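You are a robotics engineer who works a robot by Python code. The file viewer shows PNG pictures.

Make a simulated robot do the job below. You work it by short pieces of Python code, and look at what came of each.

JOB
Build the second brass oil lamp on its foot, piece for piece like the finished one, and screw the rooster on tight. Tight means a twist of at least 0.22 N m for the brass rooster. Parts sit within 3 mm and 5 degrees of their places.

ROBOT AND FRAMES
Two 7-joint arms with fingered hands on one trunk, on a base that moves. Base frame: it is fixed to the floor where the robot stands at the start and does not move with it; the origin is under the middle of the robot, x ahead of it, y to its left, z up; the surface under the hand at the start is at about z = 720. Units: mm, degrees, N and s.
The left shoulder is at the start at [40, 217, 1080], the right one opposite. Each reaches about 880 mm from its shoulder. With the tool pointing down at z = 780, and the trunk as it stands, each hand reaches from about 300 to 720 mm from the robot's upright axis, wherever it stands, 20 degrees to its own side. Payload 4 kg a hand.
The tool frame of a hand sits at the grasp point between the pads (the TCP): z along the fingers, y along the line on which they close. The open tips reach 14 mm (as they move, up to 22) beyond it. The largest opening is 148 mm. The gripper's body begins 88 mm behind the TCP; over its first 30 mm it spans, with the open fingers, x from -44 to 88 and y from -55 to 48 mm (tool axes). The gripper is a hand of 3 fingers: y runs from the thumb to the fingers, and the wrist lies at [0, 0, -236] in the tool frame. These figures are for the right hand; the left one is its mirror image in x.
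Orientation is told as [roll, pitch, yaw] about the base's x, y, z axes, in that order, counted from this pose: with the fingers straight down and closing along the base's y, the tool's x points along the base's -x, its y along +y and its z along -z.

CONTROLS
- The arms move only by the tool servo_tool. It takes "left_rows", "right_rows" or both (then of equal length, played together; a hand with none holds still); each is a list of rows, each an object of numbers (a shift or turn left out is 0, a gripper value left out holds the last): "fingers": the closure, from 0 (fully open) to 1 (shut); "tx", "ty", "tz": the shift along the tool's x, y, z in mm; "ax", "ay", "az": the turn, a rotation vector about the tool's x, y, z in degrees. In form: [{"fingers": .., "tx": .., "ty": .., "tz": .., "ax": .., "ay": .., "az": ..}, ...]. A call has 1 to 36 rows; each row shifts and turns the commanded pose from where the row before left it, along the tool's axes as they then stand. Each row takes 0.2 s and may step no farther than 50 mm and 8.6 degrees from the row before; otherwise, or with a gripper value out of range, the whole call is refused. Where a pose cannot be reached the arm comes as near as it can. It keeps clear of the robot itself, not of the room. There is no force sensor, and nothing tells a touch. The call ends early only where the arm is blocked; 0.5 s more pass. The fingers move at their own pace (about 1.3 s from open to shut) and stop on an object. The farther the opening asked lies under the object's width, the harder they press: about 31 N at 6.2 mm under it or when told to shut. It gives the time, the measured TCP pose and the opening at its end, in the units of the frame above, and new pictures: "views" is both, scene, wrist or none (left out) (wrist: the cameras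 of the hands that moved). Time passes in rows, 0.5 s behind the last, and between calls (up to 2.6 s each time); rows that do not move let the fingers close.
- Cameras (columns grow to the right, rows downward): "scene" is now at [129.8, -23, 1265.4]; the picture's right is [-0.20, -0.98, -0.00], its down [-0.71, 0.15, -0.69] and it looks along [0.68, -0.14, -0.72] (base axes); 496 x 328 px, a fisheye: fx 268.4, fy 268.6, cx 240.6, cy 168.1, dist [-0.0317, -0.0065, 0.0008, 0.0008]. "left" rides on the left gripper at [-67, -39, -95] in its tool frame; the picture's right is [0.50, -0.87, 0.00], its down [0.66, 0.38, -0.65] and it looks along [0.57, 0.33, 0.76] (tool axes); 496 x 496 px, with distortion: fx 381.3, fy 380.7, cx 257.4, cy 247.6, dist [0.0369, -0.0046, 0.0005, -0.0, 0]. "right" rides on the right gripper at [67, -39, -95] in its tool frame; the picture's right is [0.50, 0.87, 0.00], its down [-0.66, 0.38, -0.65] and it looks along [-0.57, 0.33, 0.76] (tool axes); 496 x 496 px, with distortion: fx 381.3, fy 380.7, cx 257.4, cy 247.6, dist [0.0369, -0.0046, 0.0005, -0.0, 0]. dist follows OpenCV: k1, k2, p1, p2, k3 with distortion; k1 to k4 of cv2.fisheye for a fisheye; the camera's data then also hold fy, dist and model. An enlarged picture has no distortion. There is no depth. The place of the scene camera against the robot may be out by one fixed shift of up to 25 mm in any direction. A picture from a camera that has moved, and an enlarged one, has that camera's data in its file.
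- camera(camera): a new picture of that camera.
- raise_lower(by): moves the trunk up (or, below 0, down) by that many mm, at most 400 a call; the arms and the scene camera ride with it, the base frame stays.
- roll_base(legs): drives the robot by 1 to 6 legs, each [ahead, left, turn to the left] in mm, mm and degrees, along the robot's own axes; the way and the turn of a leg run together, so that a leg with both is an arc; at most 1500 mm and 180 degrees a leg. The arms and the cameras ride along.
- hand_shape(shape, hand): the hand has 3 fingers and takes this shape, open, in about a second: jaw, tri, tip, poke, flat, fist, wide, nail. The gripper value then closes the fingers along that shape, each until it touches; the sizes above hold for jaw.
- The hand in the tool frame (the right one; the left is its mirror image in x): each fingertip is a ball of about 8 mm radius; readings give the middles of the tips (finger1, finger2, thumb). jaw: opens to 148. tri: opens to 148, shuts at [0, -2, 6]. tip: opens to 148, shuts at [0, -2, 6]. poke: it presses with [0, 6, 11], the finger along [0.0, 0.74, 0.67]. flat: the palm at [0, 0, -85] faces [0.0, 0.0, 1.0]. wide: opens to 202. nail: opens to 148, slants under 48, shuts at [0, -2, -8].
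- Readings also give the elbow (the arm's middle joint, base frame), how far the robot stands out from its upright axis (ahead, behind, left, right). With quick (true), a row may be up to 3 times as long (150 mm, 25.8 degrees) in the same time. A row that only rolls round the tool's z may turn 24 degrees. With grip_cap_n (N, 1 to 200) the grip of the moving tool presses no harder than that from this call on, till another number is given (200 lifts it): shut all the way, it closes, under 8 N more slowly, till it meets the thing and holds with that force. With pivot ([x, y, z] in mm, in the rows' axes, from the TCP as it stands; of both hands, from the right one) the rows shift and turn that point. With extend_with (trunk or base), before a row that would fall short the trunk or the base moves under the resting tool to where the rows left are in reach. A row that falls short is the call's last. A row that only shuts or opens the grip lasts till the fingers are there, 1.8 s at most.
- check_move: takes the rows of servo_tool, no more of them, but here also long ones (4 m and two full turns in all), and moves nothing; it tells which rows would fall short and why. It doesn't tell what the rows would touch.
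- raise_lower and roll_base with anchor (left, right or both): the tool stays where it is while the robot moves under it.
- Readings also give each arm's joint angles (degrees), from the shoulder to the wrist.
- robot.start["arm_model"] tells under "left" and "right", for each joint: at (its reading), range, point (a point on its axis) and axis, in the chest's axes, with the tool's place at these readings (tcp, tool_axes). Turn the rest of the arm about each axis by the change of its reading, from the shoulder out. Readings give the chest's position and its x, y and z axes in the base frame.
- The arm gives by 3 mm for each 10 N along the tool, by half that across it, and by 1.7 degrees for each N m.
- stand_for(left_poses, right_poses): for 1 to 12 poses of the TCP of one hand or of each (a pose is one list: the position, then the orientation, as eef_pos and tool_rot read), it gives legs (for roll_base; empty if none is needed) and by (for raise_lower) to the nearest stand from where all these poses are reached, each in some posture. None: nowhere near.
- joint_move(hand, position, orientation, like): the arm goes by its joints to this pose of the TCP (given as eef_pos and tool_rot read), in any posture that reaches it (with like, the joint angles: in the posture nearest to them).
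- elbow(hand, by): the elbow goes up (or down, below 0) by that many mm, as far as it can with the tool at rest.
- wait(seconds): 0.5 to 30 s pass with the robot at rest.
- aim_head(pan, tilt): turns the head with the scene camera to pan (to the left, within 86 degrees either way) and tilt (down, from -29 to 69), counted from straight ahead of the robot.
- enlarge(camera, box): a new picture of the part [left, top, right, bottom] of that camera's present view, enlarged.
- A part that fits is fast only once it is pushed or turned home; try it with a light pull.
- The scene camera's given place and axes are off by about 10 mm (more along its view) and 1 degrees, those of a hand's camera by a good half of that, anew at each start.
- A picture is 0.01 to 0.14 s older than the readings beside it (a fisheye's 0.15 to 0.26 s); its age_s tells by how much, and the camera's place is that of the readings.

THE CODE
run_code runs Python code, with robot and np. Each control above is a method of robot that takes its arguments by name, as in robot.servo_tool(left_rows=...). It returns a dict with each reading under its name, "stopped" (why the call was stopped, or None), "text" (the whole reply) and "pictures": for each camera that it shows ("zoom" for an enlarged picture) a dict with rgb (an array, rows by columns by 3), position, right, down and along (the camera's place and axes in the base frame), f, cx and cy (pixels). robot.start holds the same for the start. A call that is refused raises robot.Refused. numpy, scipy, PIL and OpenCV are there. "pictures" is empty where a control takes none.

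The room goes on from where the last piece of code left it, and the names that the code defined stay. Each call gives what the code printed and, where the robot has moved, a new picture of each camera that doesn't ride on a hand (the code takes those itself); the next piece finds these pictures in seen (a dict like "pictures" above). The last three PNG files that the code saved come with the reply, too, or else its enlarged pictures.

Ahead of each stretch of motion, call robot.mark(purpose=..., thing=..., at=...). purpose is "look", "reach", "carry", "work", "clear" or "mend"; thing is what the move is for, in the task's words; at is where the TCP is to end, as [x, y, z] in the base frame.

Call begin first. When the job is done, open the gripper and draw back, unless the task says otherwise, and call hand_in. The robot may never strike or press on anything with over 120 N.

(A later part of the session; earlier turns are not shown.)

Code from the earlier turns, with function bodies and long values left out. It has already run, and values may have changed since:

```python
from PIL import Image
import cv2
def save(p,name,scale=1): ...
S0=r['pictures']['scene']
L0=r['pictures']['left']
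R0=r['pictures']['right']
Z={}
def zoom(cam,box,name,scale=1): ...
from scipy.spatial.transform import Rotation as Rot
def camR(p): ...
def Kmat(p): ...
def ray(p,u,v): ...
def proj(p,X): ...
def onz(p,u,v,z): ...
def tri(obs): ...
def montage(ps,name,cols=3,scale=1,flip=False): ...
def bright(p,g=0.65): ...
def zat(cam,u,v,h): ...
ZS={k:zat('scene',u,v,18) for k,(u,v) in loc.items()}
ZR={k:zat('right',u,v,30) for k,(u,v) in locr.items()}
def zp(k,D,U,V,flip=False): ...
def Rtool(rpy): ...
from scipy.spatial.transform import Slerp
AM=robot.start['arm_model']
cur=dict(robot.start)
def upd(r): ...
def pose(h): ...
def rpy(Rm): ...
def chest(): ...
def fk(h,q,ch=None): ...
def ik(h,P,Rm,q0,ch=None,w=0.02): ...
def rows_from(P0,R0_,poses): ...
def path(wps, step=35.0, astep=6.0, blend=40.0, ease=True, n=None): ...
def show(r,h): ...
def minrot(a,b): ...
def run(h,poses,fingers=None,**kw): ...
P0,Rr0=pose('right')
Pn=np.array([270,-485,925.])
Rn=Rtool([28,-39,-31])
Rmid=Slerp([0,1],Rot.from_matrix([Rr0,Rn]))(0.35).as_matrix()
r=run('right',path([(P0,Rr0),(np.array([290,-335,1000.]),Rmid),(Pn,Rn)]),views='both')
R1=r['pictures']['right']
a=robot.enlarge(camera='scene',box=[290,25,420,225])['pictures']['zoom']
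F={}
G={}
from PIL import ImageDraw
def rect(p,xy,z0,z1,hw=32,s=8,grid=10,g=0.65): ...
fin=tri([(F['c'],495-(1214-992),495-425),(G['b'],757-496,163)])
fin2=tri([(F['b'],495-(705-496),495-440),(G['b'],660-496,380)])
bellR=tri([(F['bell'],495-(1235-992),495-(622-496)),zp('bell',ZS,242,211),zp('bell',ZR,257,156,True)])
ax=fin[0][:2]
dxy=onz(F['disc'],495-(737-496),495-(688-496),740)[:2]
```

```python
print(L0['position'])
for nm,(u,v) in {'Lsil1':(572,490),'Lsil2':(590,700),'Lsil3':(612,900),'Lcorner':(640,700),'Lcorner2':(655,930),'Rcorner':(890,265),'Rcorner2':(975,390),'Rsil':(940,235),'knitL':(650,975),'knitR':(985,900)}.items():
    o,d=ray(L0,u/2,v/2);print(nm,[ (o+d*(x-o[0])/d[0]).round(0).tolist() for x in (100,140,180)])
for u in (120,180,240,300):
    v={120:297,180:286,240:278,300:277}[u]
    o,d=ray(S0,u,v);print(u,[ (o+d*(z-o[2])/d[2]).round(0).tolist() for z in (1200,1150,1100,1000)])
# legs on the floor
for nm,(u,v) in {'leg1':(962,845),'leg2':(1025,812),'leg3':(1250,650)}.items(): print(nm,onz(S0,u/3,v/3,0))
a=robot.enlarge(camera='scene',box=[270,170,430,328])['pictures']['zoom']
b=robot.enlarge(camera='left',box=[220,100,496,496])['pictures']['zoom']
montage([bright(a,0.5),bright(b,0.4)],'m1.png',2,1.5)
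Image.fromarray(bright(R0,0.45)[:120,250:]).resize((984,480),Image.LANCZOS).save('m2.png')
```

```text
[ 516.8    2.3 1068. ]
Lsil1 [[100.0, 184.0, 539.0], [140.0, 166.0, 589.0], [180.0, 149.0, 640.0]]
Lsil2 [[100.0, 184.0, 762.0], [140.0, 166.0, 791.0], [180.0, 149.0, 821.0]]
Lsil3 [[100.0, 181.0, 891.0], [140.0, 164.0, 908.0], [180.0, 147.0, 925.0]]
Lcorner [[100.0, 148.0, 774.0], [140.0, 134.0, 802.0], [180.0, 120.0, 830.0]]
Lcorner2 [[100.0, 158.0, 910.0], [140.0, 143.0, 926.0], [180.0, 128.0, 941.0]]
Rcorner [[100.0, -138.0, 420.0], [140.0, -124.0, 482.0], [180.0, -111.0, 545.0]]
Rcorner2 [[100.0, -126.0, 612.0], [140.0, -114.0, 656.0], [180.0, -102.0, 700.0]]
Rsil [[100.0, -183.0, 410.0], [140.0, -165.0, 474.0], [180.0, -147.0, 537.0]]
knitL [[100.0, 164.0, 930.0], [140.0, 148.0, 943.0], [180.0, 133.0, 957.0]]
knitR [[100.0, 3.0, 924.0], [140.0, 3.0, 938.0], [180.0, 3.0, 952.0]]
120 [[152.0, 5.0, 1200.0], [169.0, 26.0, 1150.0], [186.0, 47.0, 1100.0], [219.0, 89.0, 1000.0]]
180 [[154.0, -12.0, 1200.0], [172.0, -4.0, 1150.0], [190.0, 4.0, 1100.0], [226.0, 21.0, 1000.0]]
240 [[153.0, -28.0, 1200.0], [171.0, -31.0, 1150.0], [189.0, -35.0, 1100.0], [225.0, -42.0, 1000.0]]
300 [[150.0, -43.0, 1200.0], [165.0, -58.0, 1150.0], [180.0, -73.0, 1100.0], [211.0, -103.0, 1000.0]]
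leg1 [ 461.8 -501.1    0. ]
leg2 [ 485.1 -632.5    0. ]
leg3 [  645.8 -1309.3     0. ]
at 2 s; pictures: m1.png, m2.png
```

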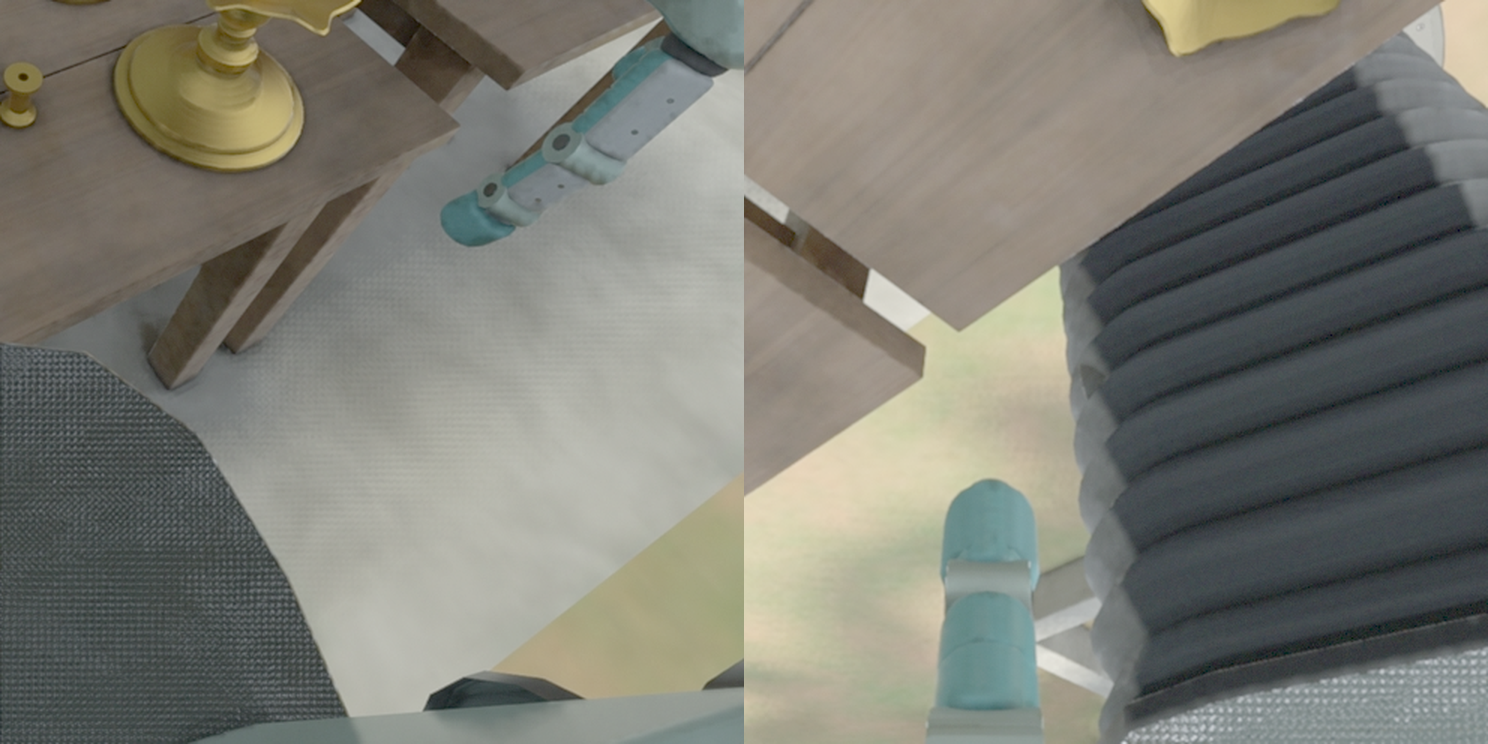

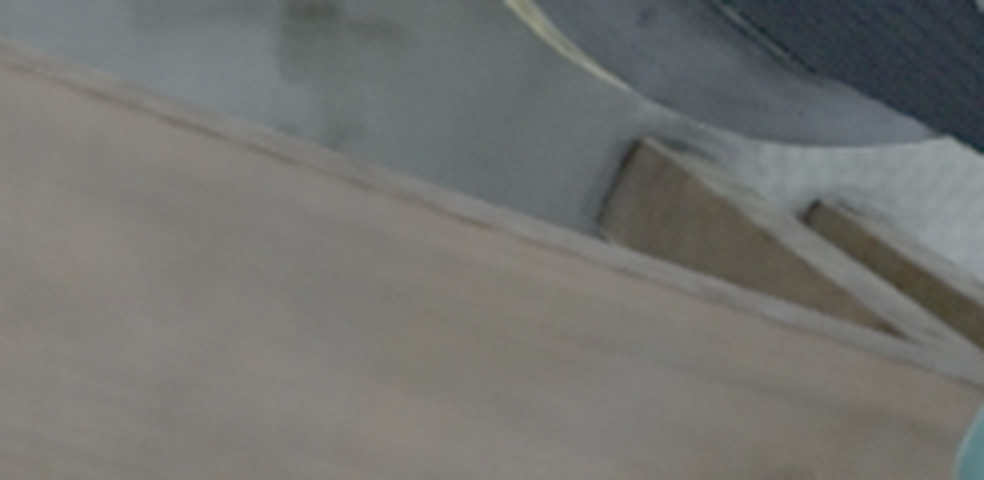

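```python
for (u,v) in [(712,0),(800,62),(900,115),(980,150)]:
    o,d=ray(R0,250+u/4,v/4);az=np.degrees(np.arctan2(d[1],d[0]));n=np.array([-d[1],d[0]]);n/=np.linalg.norm(n)
    print('bellows',az,'dist from axis',n@o[:2],[ (o+d*(x-o[0])/d[0]).round(0).tolist() for x in (100,140,180)])
for (u,v) in [(510,0),(570,55),(640,100),(760,138),(900,143)]:
    print('base',[(onz(R0,250+u/4,v/4,z)[:2].round(0).tolist(),round(float(np.linalg.norm(onz(R0,250+u/4,v/4,z)[:2])))) for z in (100,200,300)])
print('leg',onz(R0,250+645/4,140/4,0),onz(R0,250+600/4,228/4,0))
```

```text
bellows 98.74649183060059 dist from axis -234.56134079732973 [[100.0, 893.0, -1934.0], [140.0, 633.0, -1279.0], [180.0, 373.0, -623.0]]
bellows 97.92396489087722 dist from axis -239.70732768554743 [[100.0, 1020.0, -1781.0], [140.0, 733.0, -1159.0], [180.0, 446.0, -536.0]]
bellows 97.90265773096507 dist from axis -239.83998010489577 [[100.0, 1024.0, -1406.0], [140.0, 736.0, -864.0], [180.0, 448.0, -322.0]]
bellows 98.1607330618595 dist from axis -238.23104854863314 [[100.0, 981.0, -1096.0], [140.0, 702.0, -621.0], [180.0, 423.0, -145.0]]
base [([279.0, -13.0], 280), ([280.0, -43.0], 283), ([281.0, -73.0], 290)]
base [([282.0, 35.0], 285), ([283.0, 0.0], 283), ([283.0, -34.0], 285)]
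base [([279.0, 86.0], 292), ([280.0, 47.0], 284), ([281.0, 7.0], 281)]
base [([259.0, 162.0], 305), ([262.0, 115.0], 286), ([264.0, 68.0], 273)]
base [([221.0, 236.0], 323), ([227.0, 181.0], 291), ([234.0, 127.0], 266)]
leg [293.3 145.6   0. ] [346.1 157.9   0. ]
at 2 s; pictures: none, as the robot has not moved
```

```python
U=np.array([0.237,-0.971]);V=np.array([0.971,0.237]);O=np.array([233.,203.])
def uv2xy(u,v): return O+u*U+v*V
OBJ={'bell':(717,-135),'vase':(905,-399),'dish7':(580,53),'ball':(845,-239),'spool':(506,-194),'dish5':(391,-38),'disc':(781,-25),'cone':(608,-157),'rooster':(853,-156)}
ROD=np.array([700.,-312.]);FIN=np.array([498.5,-369.])
GAP=np.array([np.cos(np.radians(-30)),np.sin(np.radians(-30)),0])  # left tool frame: between thumb and finger2
def Rgap(az,tilt):
    # gap direction points to azimuth az, fingers lean that way by tilt
    Rz=Rtool([0,0,az+150])
    axis=np.array([np.sin(np.radians(az)),-np.cos(np.radians(az)),0])
    return Rot.from_rotvec(axis*np.radians(tilt)).as_matrix()@Rz
Rt=Rgap(0,26);print(Rt@GAP,Rt[:,2])
def segd(a,b,c,d):
    ts=np.linspace(0,1,25)[:,None];A=a+ts*(b-a);cd=d-c
    s=np.clip((A-c)@cd/(cd@cd),0,1)[:,None];return np.linalg.norm(A-(c+s*cd),axis=1).min()
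def clear(pts,xy,z0,z1):
    c=np.r_[xy,z0];d=np.r_[xy,z1]
    return min(segd(pts[1],pts[3],c,d),segd(pts[3],pts[5],c,d))
def mkch(x,y,hd,z=1083): return np.array([x,y,z],float),Rot.from_euler('z',hd,degrees=True).as_matrix()
tasks=[('bell',(717,-135,750),-10,26),('rodtop',(700,-312,1160),-30,26),('rodlow',(700,-312,810),-30,26),('vase',(905,-399,775),-55,26),('dish7',(580,53,755),20,26),('ball',(845,-239,745),-20,12),('spool',(506,-194,760),-20,26),('dish5',(391,-38,755),30,0),('disc',(781,-25,735),0,0),('cone',(608,-157,735),-10,0),('rooster',(853,-156,775),-10,0),('screw',(700,-312,1160),-20,0)]
for (u,v,rel,z) in [(560,-274,50,1083),(560,-255,60,1083),(600,-274,50,1130),(520,-274,45,1083)]:
    xy=uv2xy(u,v);hd=13.7-rel;ch=mkch(*xy,hd,z);print('stand',xy,hd,z)
    q=np.array([100,55,-80,70,-100,110,30.])
    for nm,P,az,tl in tasks:
        qq,e=ik('left',np.array(P,float),Rgap(az,tl),q,ch);pts=fk('left',qq,ch)[2]
        print('  %-8s'%nm,qq.round(0),'e %.0f'%e,'elbow',pts[3].round(0),'rod %.0f fin %.0f'%(clear(pts,ROD,720,1101),clear(pts,FIN,720,1190)))
```

```text
[ 0.9 -0.   0.4] [ 0.4  0.  -0.9]
stand [  99.7 -405.7] -36.3 1083
  bell     [  97.  102. -119.  116. -140.   62.   96.] e 0 elbow [ 432.   70. 1059.] rod 212 fin 267
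  rodtop   [ 134.   69.  -89.  102. -134.  138.   47.] e 0 elbow [ 545.  -55. 1194.] rod 267 fin 231
  rodlow   [  79.   85.  -91.  125. -140.   76.   92.] e 0 elbow [ 523.    1. 1068.] rod 103 fin 156
  vase     [  75.   53.  -80.   55. -107.   69.   21.] e 0 elbow [ 610. -169. 1022.] rod 74 fin 169
  dish7    [ 116.  142. -113.  123. -154.   90.   75.] e 0 elbow [213.  88. 953.] rod 395 fin 267
  ball     [  74.   70.  -88.   74. -118.   77.   60.] e 0 elbow [ 574.  -71. 1041.] rod 130 fin 221
  spool    [ 137.  145. -131.  142. -158.  107.   45.] e 60 elbow [247.  38. 857.] rod 309 fin 258
  dish5    [  88.  145. -114.  142. -134.   87.  100.] e 9 elbow [ 167.  103. 1076.] rod 415 fin 267
  disc     [  76.   85.  -98.   63. -105.   83.   49.] e 0 elbow [ 519.    5. 1062.] rod 294 fin 252
  cone     [  84.   98. -108.  120. -125.   82.   88.] e 0 elbow [ 458.   55. 1073.] rod 180 fin 239
  rooster  [  82.   67.  -93.   51. -115.   96.   41.] e 0 elbow [ 585.  -90. 1056.] rod 188 fin 212
  screw    [ 146.   52. -121.   76. -124.  149.   35.] e 0 elbow [ 539. -119. 1274.] rod 265 fin 209
stand [ 118.1 -401.2] -46.3 1083
  bell     [ 115.  127. -122.  122. -148.   80.   76.] e 0 elbow [400.  60. 979.] rod 212 fin 218
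  rodtop   [ 156.   79. -103.  110. -149.  159.   36.] e 0 elbow [ 588.  -68. 1170.] rod 246 fin 190
  rodlow   [  95.  101. -108.  134. -143.   78.   94.] e 0 elbow [ 534.    4. 1067.] rod 103 fin 156
  vase     [  73.   73.  -84.   73. -104.   62.   33.] e 0 elbow [ 637. -137. 1043.] rod 92 fin 161
  dish7    [  74.  145. -119.  124. -143.   43.  117.] e 0 elbow [ 276.   83. 1143.] rod 395 fin 218
  ball     [  78.   88.  -98.   87. -115.   70.   68.] e 0 elbow [ 593.  -57. 1067.] rod 132 fin 192
  spool    [  92.  145. -128.  142. -143.   51.   79.] e 71 elbow [ 269.   87. 1054.] rod 331 fin 218
  dish5    [  52.  145. -129.  142. -135.   34.  134.] e 6 elbow [ 301.   53. 1239.] rod 401 fin 218
  disc     [  89.  103. -112.   73. -106.   81.   52.] e 0 elbow [ 523.   14. 1070.] rod 296 fin 213
  cone     [  97.  117. -117.  127. -132.   90.   83.] e 0 elbow [ 447.   57. 1049.] rod 180 fin 218
  rooster  [  82.   87.  -96.   68. -112.   92.   49.] e 0 elbow [ 597.  -62. 1070.] rod 199 fin 190
  screw    [ 168.   62. -139.   87. -128.  156.   36.] e 0 elbow [ 569. -105. 1261.] rod 258 fin 184
stand [ 109.1 -444.5] -36.3 1130
  bell     [ 118.  111. -140.  110. -142.   60.   86.] e 0 elbow [ 405.   41. 1055.] rod 212 fin 243
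  rodtop   [ 126.   78.  -81.  110. -137.  139.   46.] e 0 elbow [ 542.  -57. 1193.] rod 266 fin 209
  rodlow   [  78.   89. -100.  125. -143.   64.   97.] e 0 elbow [ 510.  -17. 1115.] rod 103 fin 156
  vase     [  68.   57.  -78.   57. -103.   63.   19.] e 0 elbow [ 608. -181. 1049.] rod 69 fin 145
  dish7    [ 117.  145. -118.  114. -151.   78.   71.] e 0 elbow [205.  41. 987.] rod 395 fin 244
  ball     [  68.   72.  -89.   72. -113.   67.   59.] e 0 elbow [ 572.  -94. 1076.] rod 127 fin 191
  spool    [ 118.  145. -138.  142. -158.   78.   62.] e 26 elbow [206.  35. 972.] rod 325 fin 243
  dish5    [  85.  145. -124.  135. -136.   73.  101.] e 0 elbow [ 173.   63. 1134.] rod 413 fin 244
  disc     [  66.   83. -100.   55.  -92.   73.   43.] e 0 elbow [ 531.  -39. 1094.] rod 282 fin 216
  cone     [  83.  100. -117.  116. -125.   70.   87.] e 0 elbow [ 454.   24. 1118.] rod 180 fin 239
  rooster  [  74.   69.  -92.   48. -109.   88.   39.] e 0 elbow [ 586. -116. 1083.] rod 177 fin 180
  screw    [ 144.   63. -117.   88. -129.  150.   38.] e 0 elbow [ 550. -110. 1274.] rod 265 fin 190
stand [  90.2 -366.9] -31.3 1083
  bell     [  76.   88.  -99.  114. -142.   63.  104.] e 0 elbow [ 458.   90. 1065.] rod 212 fin 278
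  rodtop   [ 128.   58.  -87.   96. -129.  128.   55.] e 0 elbow [ 535.  -41. 1217.] rod 277 fin 235
  rodlow   [  73.   70.  -81.  119. -143.   84.   90.] e 0 elbow [ 534.    8. 1040.] rod 103 fin 156
  vase     [  78.   36.  -80.   37. -106.   71.   14.] e 0 elbow [ 596. -194. 1020.] rod 61 fin 173
  dish7    [ 116.  129. -123.  127. -158.   90.   90.] e 0 elbow [237. 150. 974.] rod 395 fin 313
  ball     [  76.   57.  -86.   66. -121.   81.   59.] e 0 elbow [ 572.  -68. 1028.] rod 130 fin 254
  spool    [  32.   94.  -70.  142. -159.   63.  120.] e 61 elbow [ 432.  108. 1086.] rod 287 fin 236
  dish5    [ 118.  139. -120.  142. -151.  124.   86.] e 29 elbow [182. 137. 947.] rod 413 fin 313
  disc     [  75.   74.  -93.   62. -111.   87.   53.] e 0 elbow [ 518.   30. 1047.] rod 297 fin 298
  cone     [  75.   84.  -96.  118. -126.   86.   92.] e 0 elbow [ 478.   73. 1060.] rod 180 fin 239
  rooster  [  83.   53.  -93.   41. -116.   98.   40.] e 0 elbow [ 584.  -93. 1051.] rod 187 fin 239
  screw    [ 136.   41. -114.   66. -119.  144.   37.] e 0 elbow [ 530. -122. 1283.] rod 270 fin 233
at 2 s; pictures: none, as the robot has not moved
```

```python
import time
def fkfast_factory(h):
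    m=AM[h];ax=np.array(m['axis']);ax/=np.linalg.norm(ax,axis=1)[:,None];pt=np.array(m['point']);at=np.array(m['at'])
    Ks=[np.array([[0,-a[2],a[1]],[a[2],0,-a[0]],[-a[1],a[0],0]]) for a in ax];K2=[k@k for k in Ks];tcp=np.array(m['tcp']);TA=np.array(m['tool_axes']).T;I=np.eye(3)
    def f(q):
        Rr=I;t=np.zeros(3);P=np.zeros((7,3));A=np.zeros((7,3));d=np.radians(q-at)
        for i in range(7):
            P[i]=Rr@pt[i]+t;A[i]=Rr@ax[i];Ri=I+np.sin(d[i])*Ks[i]+(1-np.cos(d[i]))*K2[i]
            t=Rr@(pt[i]-Ri@pt[i])+t;Rr=Rr@Ri
        return Rr@tcp+t,Rr@TA,P,A
    return f
FF={h:fkfast_factory(h) for h in AM}
def ik2(h,P,Rm,q0,ch,it=60,cen=0.15):
    c,A=ch;Pl=A.T@(P-c);Rl=A.T@Rm;rg=np.array(AM[h]['range']);mid=rg.mean(1);hw=(rg[:,1]-rg[:,0])/2;q=np.array(q0,float)
    for k in range(it):
        p,r,PP,AA=FF[h](q);M=Rl@r.T
        w=Rot.from_matrix(M).as_rotvec();e=np.r_[Pl-p,w*300]
        J=np.r_[np.cross(AA,p-PP).T,AA.T*300];Ji=J.T@np.linalg.inv(J@J.T+25*np.eye(6))
        g=-((q-mid)/hw)**5*cen*(k<it-5)
        dq=Ji@e+(np.eye(7)-np.linalg.pinv(J)@J)@g
        s=np.abs(dq).max();dq*=min(1,0.3/max(s,1e-9))
        q=np.clip(q+np.degrees(dq),rg[:,0],rg[:,1])
    return q,np.linalg.norm(e),PP@A.T+c,np.minimum(q-rg[:,0],rg[:,1]-q).min()
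tasks=[('bell',(717,-135,750),-20,26),('rodtop',(700,-312,1170),-30,26),('rodlow',(700,-312,810),-30,26),('vase',(905,-399,775),-50,26),('dish7',(580,53,755),10,26),('ball',(845,-239,745),-20,12),('spool',(506,-194,760),-20,0),('dish5',(391,-38,755),0,0),('disc',(781,-25,735),0,0),('cone',(608,-157,735),-10,0),('rooster',(853,-156,775),-10,0),('screw',(700,-312,1170),-20,0)]
def hsup(rel): return np.interp(rel,[0,14,26,45,66,90],[228,243,248,237,207,185])
t0=time.time()
for u in (440,480,520):
  for rel in (45,52,60):
    for z in (1140,1200):
        v=-hsup(rel)-32;xy=uv2xy(u,v);hd=13.7-rel;ch=mkch(*xy,hd,z)
        q=np.array([90,70,-90,80,-120,90,50.]);out=[]
        for nm,P,az,tl in tasks:
            qq,e,pts,mg=ik2('left',np.array(P,float),Rgap(az,tl),q,ch,it=40)
            out.append('%s %s'%(nm[:5],('%d'%mg if e<2 else 'X%d'%e))+(('(%d)'%clear(pts,ROD,720,1101)) if nm=='vase' else ''))
        print(u,rel,z,' '.join(out))
print(time.time()-t0)
```

```text
440 45 1140 bell 18 rodto 43 rodlo 17 vase X26(26) dish7 X12 ball 47 spool 12 dish5 X56 disc 54 cone 33 roost 8 screw 32
440 45 1200 bell 14 rodto 41 rodlo 13 vase X49(30) dish7 X84 ball 36 spool 17 dish5 X17 disc 46 cone 31 roost X16 screw 36
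440 52 1140 bell 15 rodto 39 rodlo 13 vase 30(61) dish7 X9 ball 47 spool 6 dish5 X82 disc 55 cone 27 roost 43 screw 30
440 52 1200 bell 9 rodto 33 rodlo 8 vase X13(19) dish7 X33 ball 51 spool 13 dish5 X92 disc 57 cone 30 roost 32 screw 36
440 60 1140 bell 9 rodto 33 rodlo 10 vase 52(86) dish7 X3 ball 45 spool 0 dish5 X93 disc 57 cone 21 roost 52 screw 26
440 60 1200 bell X5 rodto 26 rodlo 4 vase 42(75) dish7 X36 ball 48 spool 7 dish5 X188 disc 59 cone 28 roost 51 screw 32
480 45 1140 bell 20 rodto 42 rodlo 16 vase 6(31) dish7 3 ball 50 spool 9 dish5 X37 disc 55 cone 31 roost 29 screw 31
480 45 1200 bell 15 rodto 36 rodlo 11 vase X23(22) dish7 X46 ball 45 spool 15 dish5 X22 disc 46 cone 31 roost X37 screw 36
480 52 1140 bell 16 rodto 36 rodlo 13 vase 44(72) dish7 4 ball 47 spool 3 dish5 X54 disc 58 cone 25 roost 48 screw 29
480 52 1200 bell 9 rodto 29 rodlo 7 vase 31(57) dish7 X2 ball 50 spool 10 dish5 X31 disc 57 cone 31 roost 39 screw 35
480 60 1140 bell 10 rodto 30 rodlo 10 vase 56(89) dish7 4 ball 45 spool X17 dish5 X57 disc 54 cone 19 roost 53 screw 21
480 60 1200 bell X25 rodto 22 rodlo 3 vase 52(81) dish7 0 ball 49 spool 5 dish5 X37 disc 57 cone 26 roost 54 screw 27
520 45 1140 bell 23 rodto 39 rodlo 16 vase 34(55) dish7 9 ball 49 spool 6 dish5 X7 disc 56 cone 29 roost 35 screw 31
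520 45 1200 bell 18 rodto 32 rodlo 11 vase 9(19) dish7 1 ball 51 spool 13 dish5 X5 disc 46 cone 33 roost 19 screw 36
520 52 1140 bell 18 rodto 33 rodlo 13 vase 53(76) dish7 11 ball 47 spool 1 dish5 X15 disc 60 cone 24 roost 52 screw 26
520 52 1200 bell 8 rodto 26 rodlo 7 vase 43(65) dish7 6 ball 50 spool 9 dish5 X23 disc 56 cone 31 roost 43 screw 32
520 60 1140 bell 14 rodto 22 rodlo 10 vase 56(89) dish7 1 ball 47 spool X26 dish5 X10 disc 51 cone 19 roost 55 screw 16
520 60 1200 bell 0 rodto 19 rodlo 2 vase 59(82) dish7 0 ball 50 spool 3 dish5 X18 disc 55 cone 26 roost 56 screw 20
8.440772294998169
at 2 s; pictures: none, as the robot has not moved
```

```python
for u in (510,540):
  for rel in (38,42,46,50):
    for z in (1083,):
        v=-hsup(rel)-30;xy=uv2xy(u,v);hd=13.7-rel;ch=mkch(*xy,hd,z)
        q=np.array([90,70,-90,80,-120,90,50.]);out=[]
        for nm,P,az,tl in tasks:
            qq,e,pts,mg=ik2('left',np.array(P,float),Rgap(az,tl),q,ch,it=40)
            out.append('%s %s'%(nm[:5],('%d'%mg if e<2 else 'X%d'%e))+(('(%d)'%clear(pts,ROD,720,1101)) if nm=='vase' else ''))
        print(u,rel,z,' '.join(out))
# anchored roll
P0,Rl0=pose('left');q=np.array(cur['left_joint angles'])
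xyT=uv2xy(525,-267);print(xyT)
for s in np.linspace(0,1,7):
    ch=mkch(*(xyT*s),-32.3*s,1083);q,e,pts,mg=ik2('left',P0,Rl0,q,ch,it=15,cen=0.05);print(round(s,2),q.round(0),round(e),pts[3].round(0))
def P6(P,Rm): return [float(x) for x in np.r_[P,rpy(Rm)]]
r=robot.stand_for(left_poses=[P6(np.array(P,float),Rgap(az,tl)) for nm,P,az,tl in tasks]);print(r['text'])
```

```text
510 38 1083 bell 27 rodto 38 rodlo 24 vase X3(26) dish7 16 ball 49 spool 7 dish5 X52 disc 51 cone 30 roost 18 screw 26
510 42 1083 bell 27 rodto 35 rodlo 22 vase 32(53) dish7 16 ball 48 spool 4 dish5 X64 disc 51 cone 27 roost 35 screw 26
510 46 1083 bell 27 rodto 32 rodlo 21 vase 43(67) dish7 16 ball 47 spool 1 dish5 X73 disc 51 cone 24 roost 44 screw 24
510 50 1083 bell 26 rodto 29 rodlo 19 vase 53(78) dish7 15 ball 45 spool X14 dish5 X82 disc 53 cone 20 roost 49 screw 22
540 38 1083 bell 30 rodto 36 rodlo 24 vase 29(45) dish7 21 ball 49 spool 5 dish5 X29 disc 52 cone 29 roost 26 screw 26
540 42 1083 bell 30 rodto 34 rodlo 22 vase 41(60) dish7 20 ball 48 spool 3 dish5 X37 disc 51 cone 26 roost 39 screw 25
540 46 1083 bell 29 rodto 30 rodlo 20 vase 50(70) dish7 19 ball 46 spool 0 dish5 X42 disc 52 cone 23 roost 47 screw 23
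540 50 1083 bell 27 rodto 26 rodlo 17 vase 57(79) dish7 15 ball 45 spool X22 dish5 X46 disc 55 cone 20 roost 49 screw 20
[  98.2 -370.1]
0.0 [ 110.   19.  -94.   99. -106.  109.  -46.] 0 [ 371.  309. 1201.]
0.17 [ 112.   36.  -96.  112. -105.  110.  -44.] 0 [ 381.  312. 1198.]
0.33 [ 117.   53.  -99.  123. -106.  113.  -47.] 0 [ 377.  310. 1187.]
0.5 [ 124.   71. -102.  130. -110.  122.  -56.] 0 [ 360.  300. 1157.]
0.67 [ 131.   90. -101.  134. -125.  145.  -78.] 0 [ 339.  271. 1097.]
0.83 [ 100.  109.  -66.  133. -137.  158. -103.] 0 [ 290.  227. 1076.]
1.0 [  88.  130.  -61.  128. -128.  144. -113.] 0 [ 222.  159. 1102.]
legs: [[75.0, -300.0, 0.0], [0.0, 0.0, -60.0]]
by: 100.0
at 2 s; pictures: scene
```

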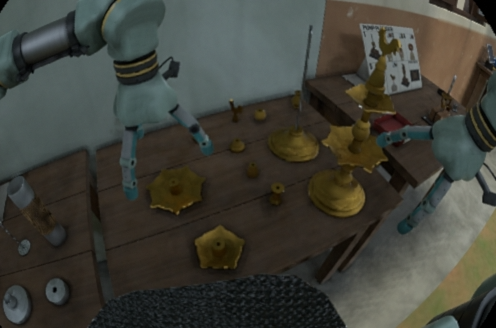

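```python
P0,Rl0=pose('left');Pn=np.array([655.,-100,860]);Rn=Rgap(-22,25)
ps=path([(P0,Rl0),(Pn,Rn)],step=30,astep=7.2)
print(len(ps));print(robot.check_move(left_rows=rows_from(P0,Rl0,ps))['text'])
q=np.array(cur['left_joint angles'])
for P,Rm in ps[::3]+ps[-1:]:
    q,e,pts,mg=ik2('left',P,Rm,q,chest(),it=12,cen=0.05);print(q.round(0),round(e),pts[3].round(0))
xyT=uv2xy(525,-272);print(xyT)
for s,hd in [(0,-16),(0,-32.3),(.25,-32.3),(.5,-32.3),(.75,-32.3),(1,-32.3)]:
    ch=mkch(*(xyT*s),hd,1083);q,e,pts,mg=ik2('left',Pn,Rn,q,ch,it=15,cen=0.05);print(round(s,2),q.round(0),round(e),pts[3].round(0))
```

```text
20
every row is in reach
left fingertips at the last pose, as now bent (base frame): [[588.0, -73.0, 820.0], [664.0, -181.0, 873.0], [718.0, -49.0, 873.0]]
[ 109.   19.  -94.   99. -106.  109.  -44.] 0 [ 374.  308. 1196.]
[ 105.   18.  -92.   93. -108.  105.  -26.] 0 [ 383.  300. 1172.]
[ 101.   16.  -90.   88. -112.  100.   -6.] 0 [ 392.  288. 1147.]
[  97.   13.  -89.   84. -116.   95.   15.] 0 [ 398.  271. 1124.]
[  94.   10.  -88.   78. -122.   91.   37.] 0 [ 403.  247. 1104.]
[  91.    4.  -88.   70. -127.   87.   58.] 0 [ 405.  214. 1088.]
[  89.   -2.  -89.   59. -131.   84.   76.] 0 [ 402.  172. 1076.]
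[  90.   -3.  -91.   58. -130.   83.   78.] 0 [ 402.  165. 1079.]
[  93.3 -371.2]
0 [  92.   20.  -95.   79. -133.   85.   92.] 0 [ 461.  197. 1091.]
0 [  95.   44.  -99.   98. -136.   88.  102.] 0 [ 510.  210. 1100.]
0.25 [  96.   59. -100.  112. -137.   88.  102.] 0 [ 509.  210. 1100.]
0.5 [  97.   75. -100.  122. -137.   87.   96.] 0 [ 482.  204. 1091.]
0.75 [  97.   91.  -99.  127. -134.   86.   84.] 0 [ 431.  183. 1079.]
1 [  95.  107.  -95.  126. -128.   82.   69.] 0 [ 367.  137. 1071.]
at 2 s; pictures: scene
```

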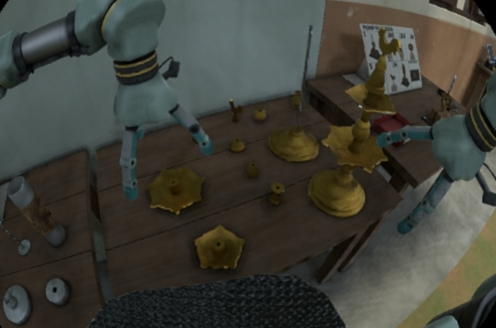

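```python
robot.mark(purpose='reach',thing='bell-shaped brass piece',at=[712,-133,752])
fl=np.linspace(0,0.6,len(ps))
r=run('left',ps,fingers=fl,views='both')
print(r['text'])
LOG=[]
def snap(p,h='left'):
    p=dict(p);p['P'],p['R']=pose(h);p['tips']=np.array(cur[h+'_fingertips']);p['state']=dict(cur);return p
L1=snap(r['pictures']['left']);S2=r['pictures']['scene']
Image.fromarray(bright(L1,0.8)).resize((992,992),Image.LANCZOS).save('l1.png')
```

```text
left pos [654.9, -100.5, 861.2] rot [-13.4, 21.6, 125.4] open 57.6 q [84.0, -2.7, -80.0, 60.4, -143.9, 91.2, 74.0] elbow [401.5, 169.8, 1050.8] stopped None t 6.5
time: 6.5
left_eef_pos: [654.9, -100.5, 861.2]
left_tool_rot: [-13.4, 21.6, 125.4]
left_opening: 57.6
left_shape: jaw
left_fingertips: [[-31.5, 18.3, 6.0], [32.2, 18.2, 6.8], [0.6, -37.3, 5.1]]
left_joint angles: [84.0, -2.7, -80.0, 60.4, -143.9, 91.2, 74.0]
left_elbow: [401.5, 169.8, 1050.8]
right_eef_pos: [291.7, -348.9, 992.4]
right_tool_rot: [8.2, -17.2, -9.2]
right_opening: 148.0
right_shape: jaw
right_fingertips: [[71.4, 40.7, 5.8], [-70.9, 40.8, 6.1], [-0.3, -81.6, 6.4]]
right_joint angles: [93.5, 88.5, -56.0, 144.6, -112.3, 119.4, 116.2]
right_elbow: [73.4, -581.7, 1103.0]
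left joints allow a turn about the tool's z of: [260.0, -110.0]
trunk travel left (down, up): [-250.0, 256.0]
robot x, y, heading: [-1.0, 0.6, -0.1]
stands out: [699.0, 276.0, 276.0, 650.0]
chest position: [2.4, -0.8, 1085.3]
chest axes: [[1.0, 0.0, -0.0028], [0.0, 1.0, 0.0014], [0.0028, -0.0014, 1.0]]
head pan, tilt: [-11.8, 46.2]
at 6 s; pictures: scene, l1.png
```

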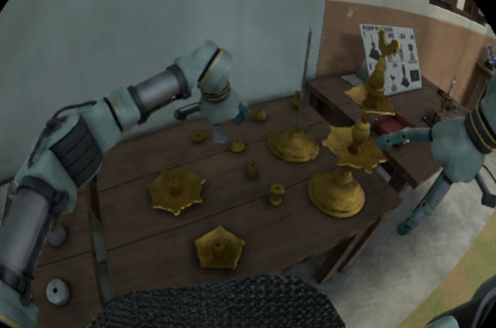

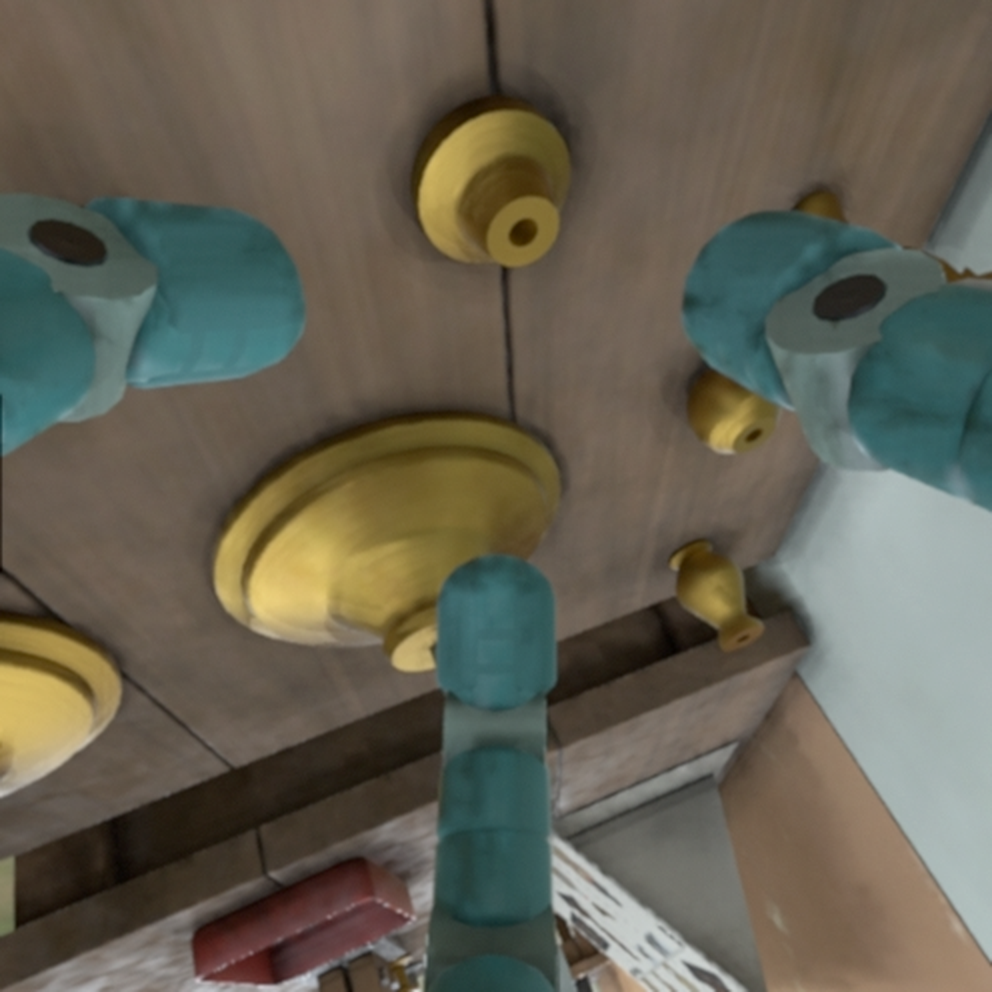

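```python
def zl(u,v,h,cam='left'):
    p=zat(cam,u,v,h)
    return snap(p,cam) if cam!='scene' else dict(p,state=dict(cur))
def zX(X,h,cam='left',ref=None):
    ref=ref or robot.camera(camera=cam)['pictures'][cam]
    u,v=proj(ref,X);W=496;H=328 if cam=='scene' else 496
    u=np.clip(u,h,W-h);v=np.clip(v,h,H-h)
    return zl(u,v,h,cam)
A1={'bell':zl(247,92,50),'ball':zl(367,205,41),'vase':zl(360,298,41),'foot':zl(215,300,50)}
A1['s_hand']=zl(225,118,32,'scene');A1['s_disc']=zl(198,137,16,'scene')
montage([bright(p,0.8) for p in A1.values()],'m1.png',3)
print(A1['bell']['f'],A1['bell']['position'],L1['position'])
```

```text
1898.0 [608.6  -9.8 929.4] [608.6  -9.8 929.4]
at 6 s; pictures: m1.png
```

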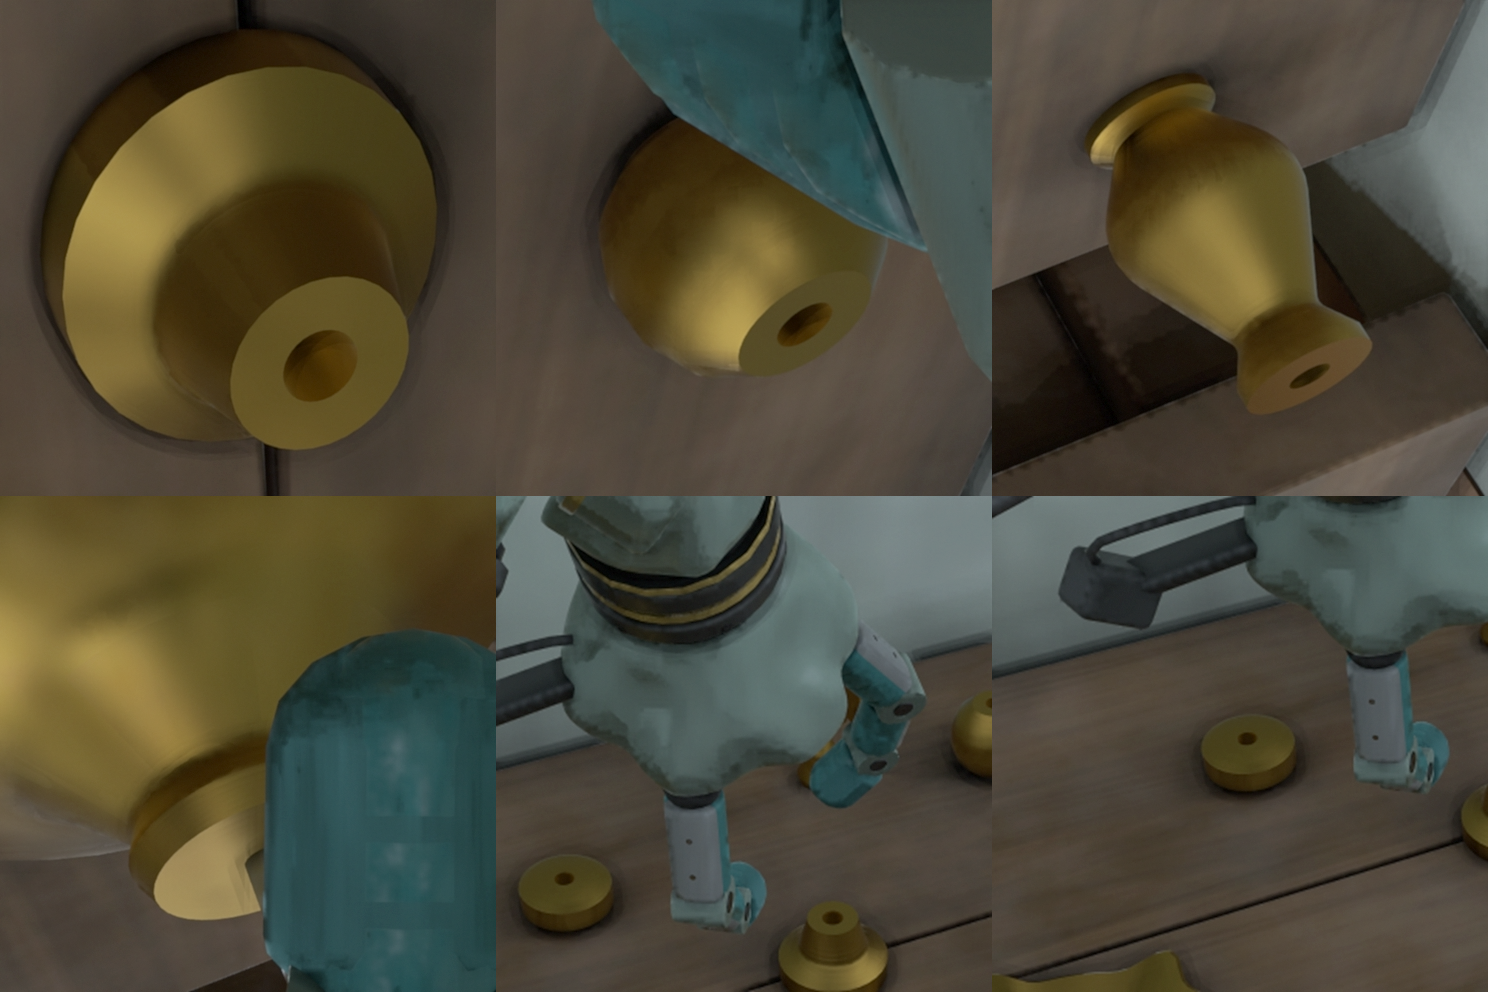

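```python
OBS=[]  # (point name, camera name, picture, u, v)
def ob(n,cam,p,u,v): OBS.append((n,cam,p,u%496,v%496))
ob('bell','left',A1['bell'],320.5,365.5);ob('ball','left',A1['ball'],804.5,324);ob('vase','left',A1['vase'],1309.5,376)
ob('disc','scene',A1['s_disc'],1247.5,738);ob('bell','scene',A1['s_hand'],832,917)
x,y,hd=cur['robot x, y, heading'];tx,ty=uv2xy(525,-272);H=np.radians(-32.3)
dx,dy=tx-x,ty-y
legs=[[0,0,float(-32.3-hd)],[float(dx*np.cos(H)+dy*np.sin(H)),float(-dx*np.sin(H)+dy*np.cos(H)),0]]
print(legs)
robot.mark(purpose='reach',thing='bell-shaped brass piece',at=[712,-133,752])
r=upd(robot.roll_base(legs=legs,anchor='left'));print(r['text'])
```

```text
[[0, 0, -32.199999999999996], [278.41222252141654, -263.90494167537906, 0]]
time: 19.3
left_eef_pos: [651.6, -104.8, 860.5]
left_tool_rot: [-13.2, 21.6, 125.1]
left_opening: 58.6
left_shape: jaw
left_fingertips: [[-31.5, 18.3, 6.0], [32.2, 18.2, 6.8], [0.6, -37.3, 5.1]]
left_joint angles: [75.5, 108.7, -82.4, 126.5, -123.1, 71.0, 73.5]
left_elbow: [362.0, 129.8, 1111.5]
right_eef_pos: [146.2, -825.7, 992.6]
right_tool_rot: [8.1, -17.3, -42.3]
right_opening: 148.0
right_shape: jaw
right_fingertips: [[71.4, 40.7, 5.8], [-70.9, 40.8, 6.1], [-0.3, -81.6, 6.4]]
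right_joint angles: [93.2, 88.5, -56.3, 144.4, -112.5, 119.1, 116.1]
right_elbow: [-161.5, -902.5, 1098.9]
trunk travel left (down, up): [-253.0, 252.0]
robot x, y, heading: [89.7, -375.3, -32.9]
stands out: [379.0, 276.0, 634.0, 649.0]
chest position: [89.9, -376.3, 1085.2]
chest axes: [[0.8396, -0.5432, -0.0017], [0.5432, 0.8396, 0.0003], [0.0012, -0.0012, 1.0]]
head pan, tilt: [-11.8, 46.2]
at 19 s; pictures: scene
```

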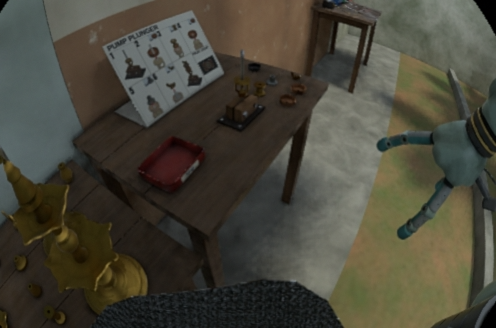

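```python
robot.mark(purpose='look',thing='second lamp foot and its pieces',at=cur['left_eef_pos'])
r=upd(robot.aim_head(pan=50,tilt=34))
S3=dict(robot.camera(camera='scene')['pictures']['scene'],state=dict(cur));print(S3['position'])
Image.fromarray(bright(S3,0.8)).resize((1488,984),Image.LANCZOS).save('s1.png')
L2=snap(robot.camera(camera='left')['pictures']['left'])
PT={'bell':[717,-135,753],'vase':[905,-399,787],'dish7':[580,53,764],'ball':[845,-239,762],'spool':[506,-194,771],'dish5':[391,-38,760],'disc':[781,-25,740],'cone':[608,-157,756],'tip':[700,-312,1101],'rooster':[851,-156,752],'rodbase':[700,-312,775]}
B={k:zX(PT[k],20,'scene',S3) for k in ['bell','vase','dish7','ball','spool','dish5','disc','cone','tip']}
montage([bright(p,0.7) for p in B.values()],'m1.png',3)
```

```text
[ 224.4 -349.7 1293.5]
at 21 s; pictures: scene, s1.png, m1.png
```

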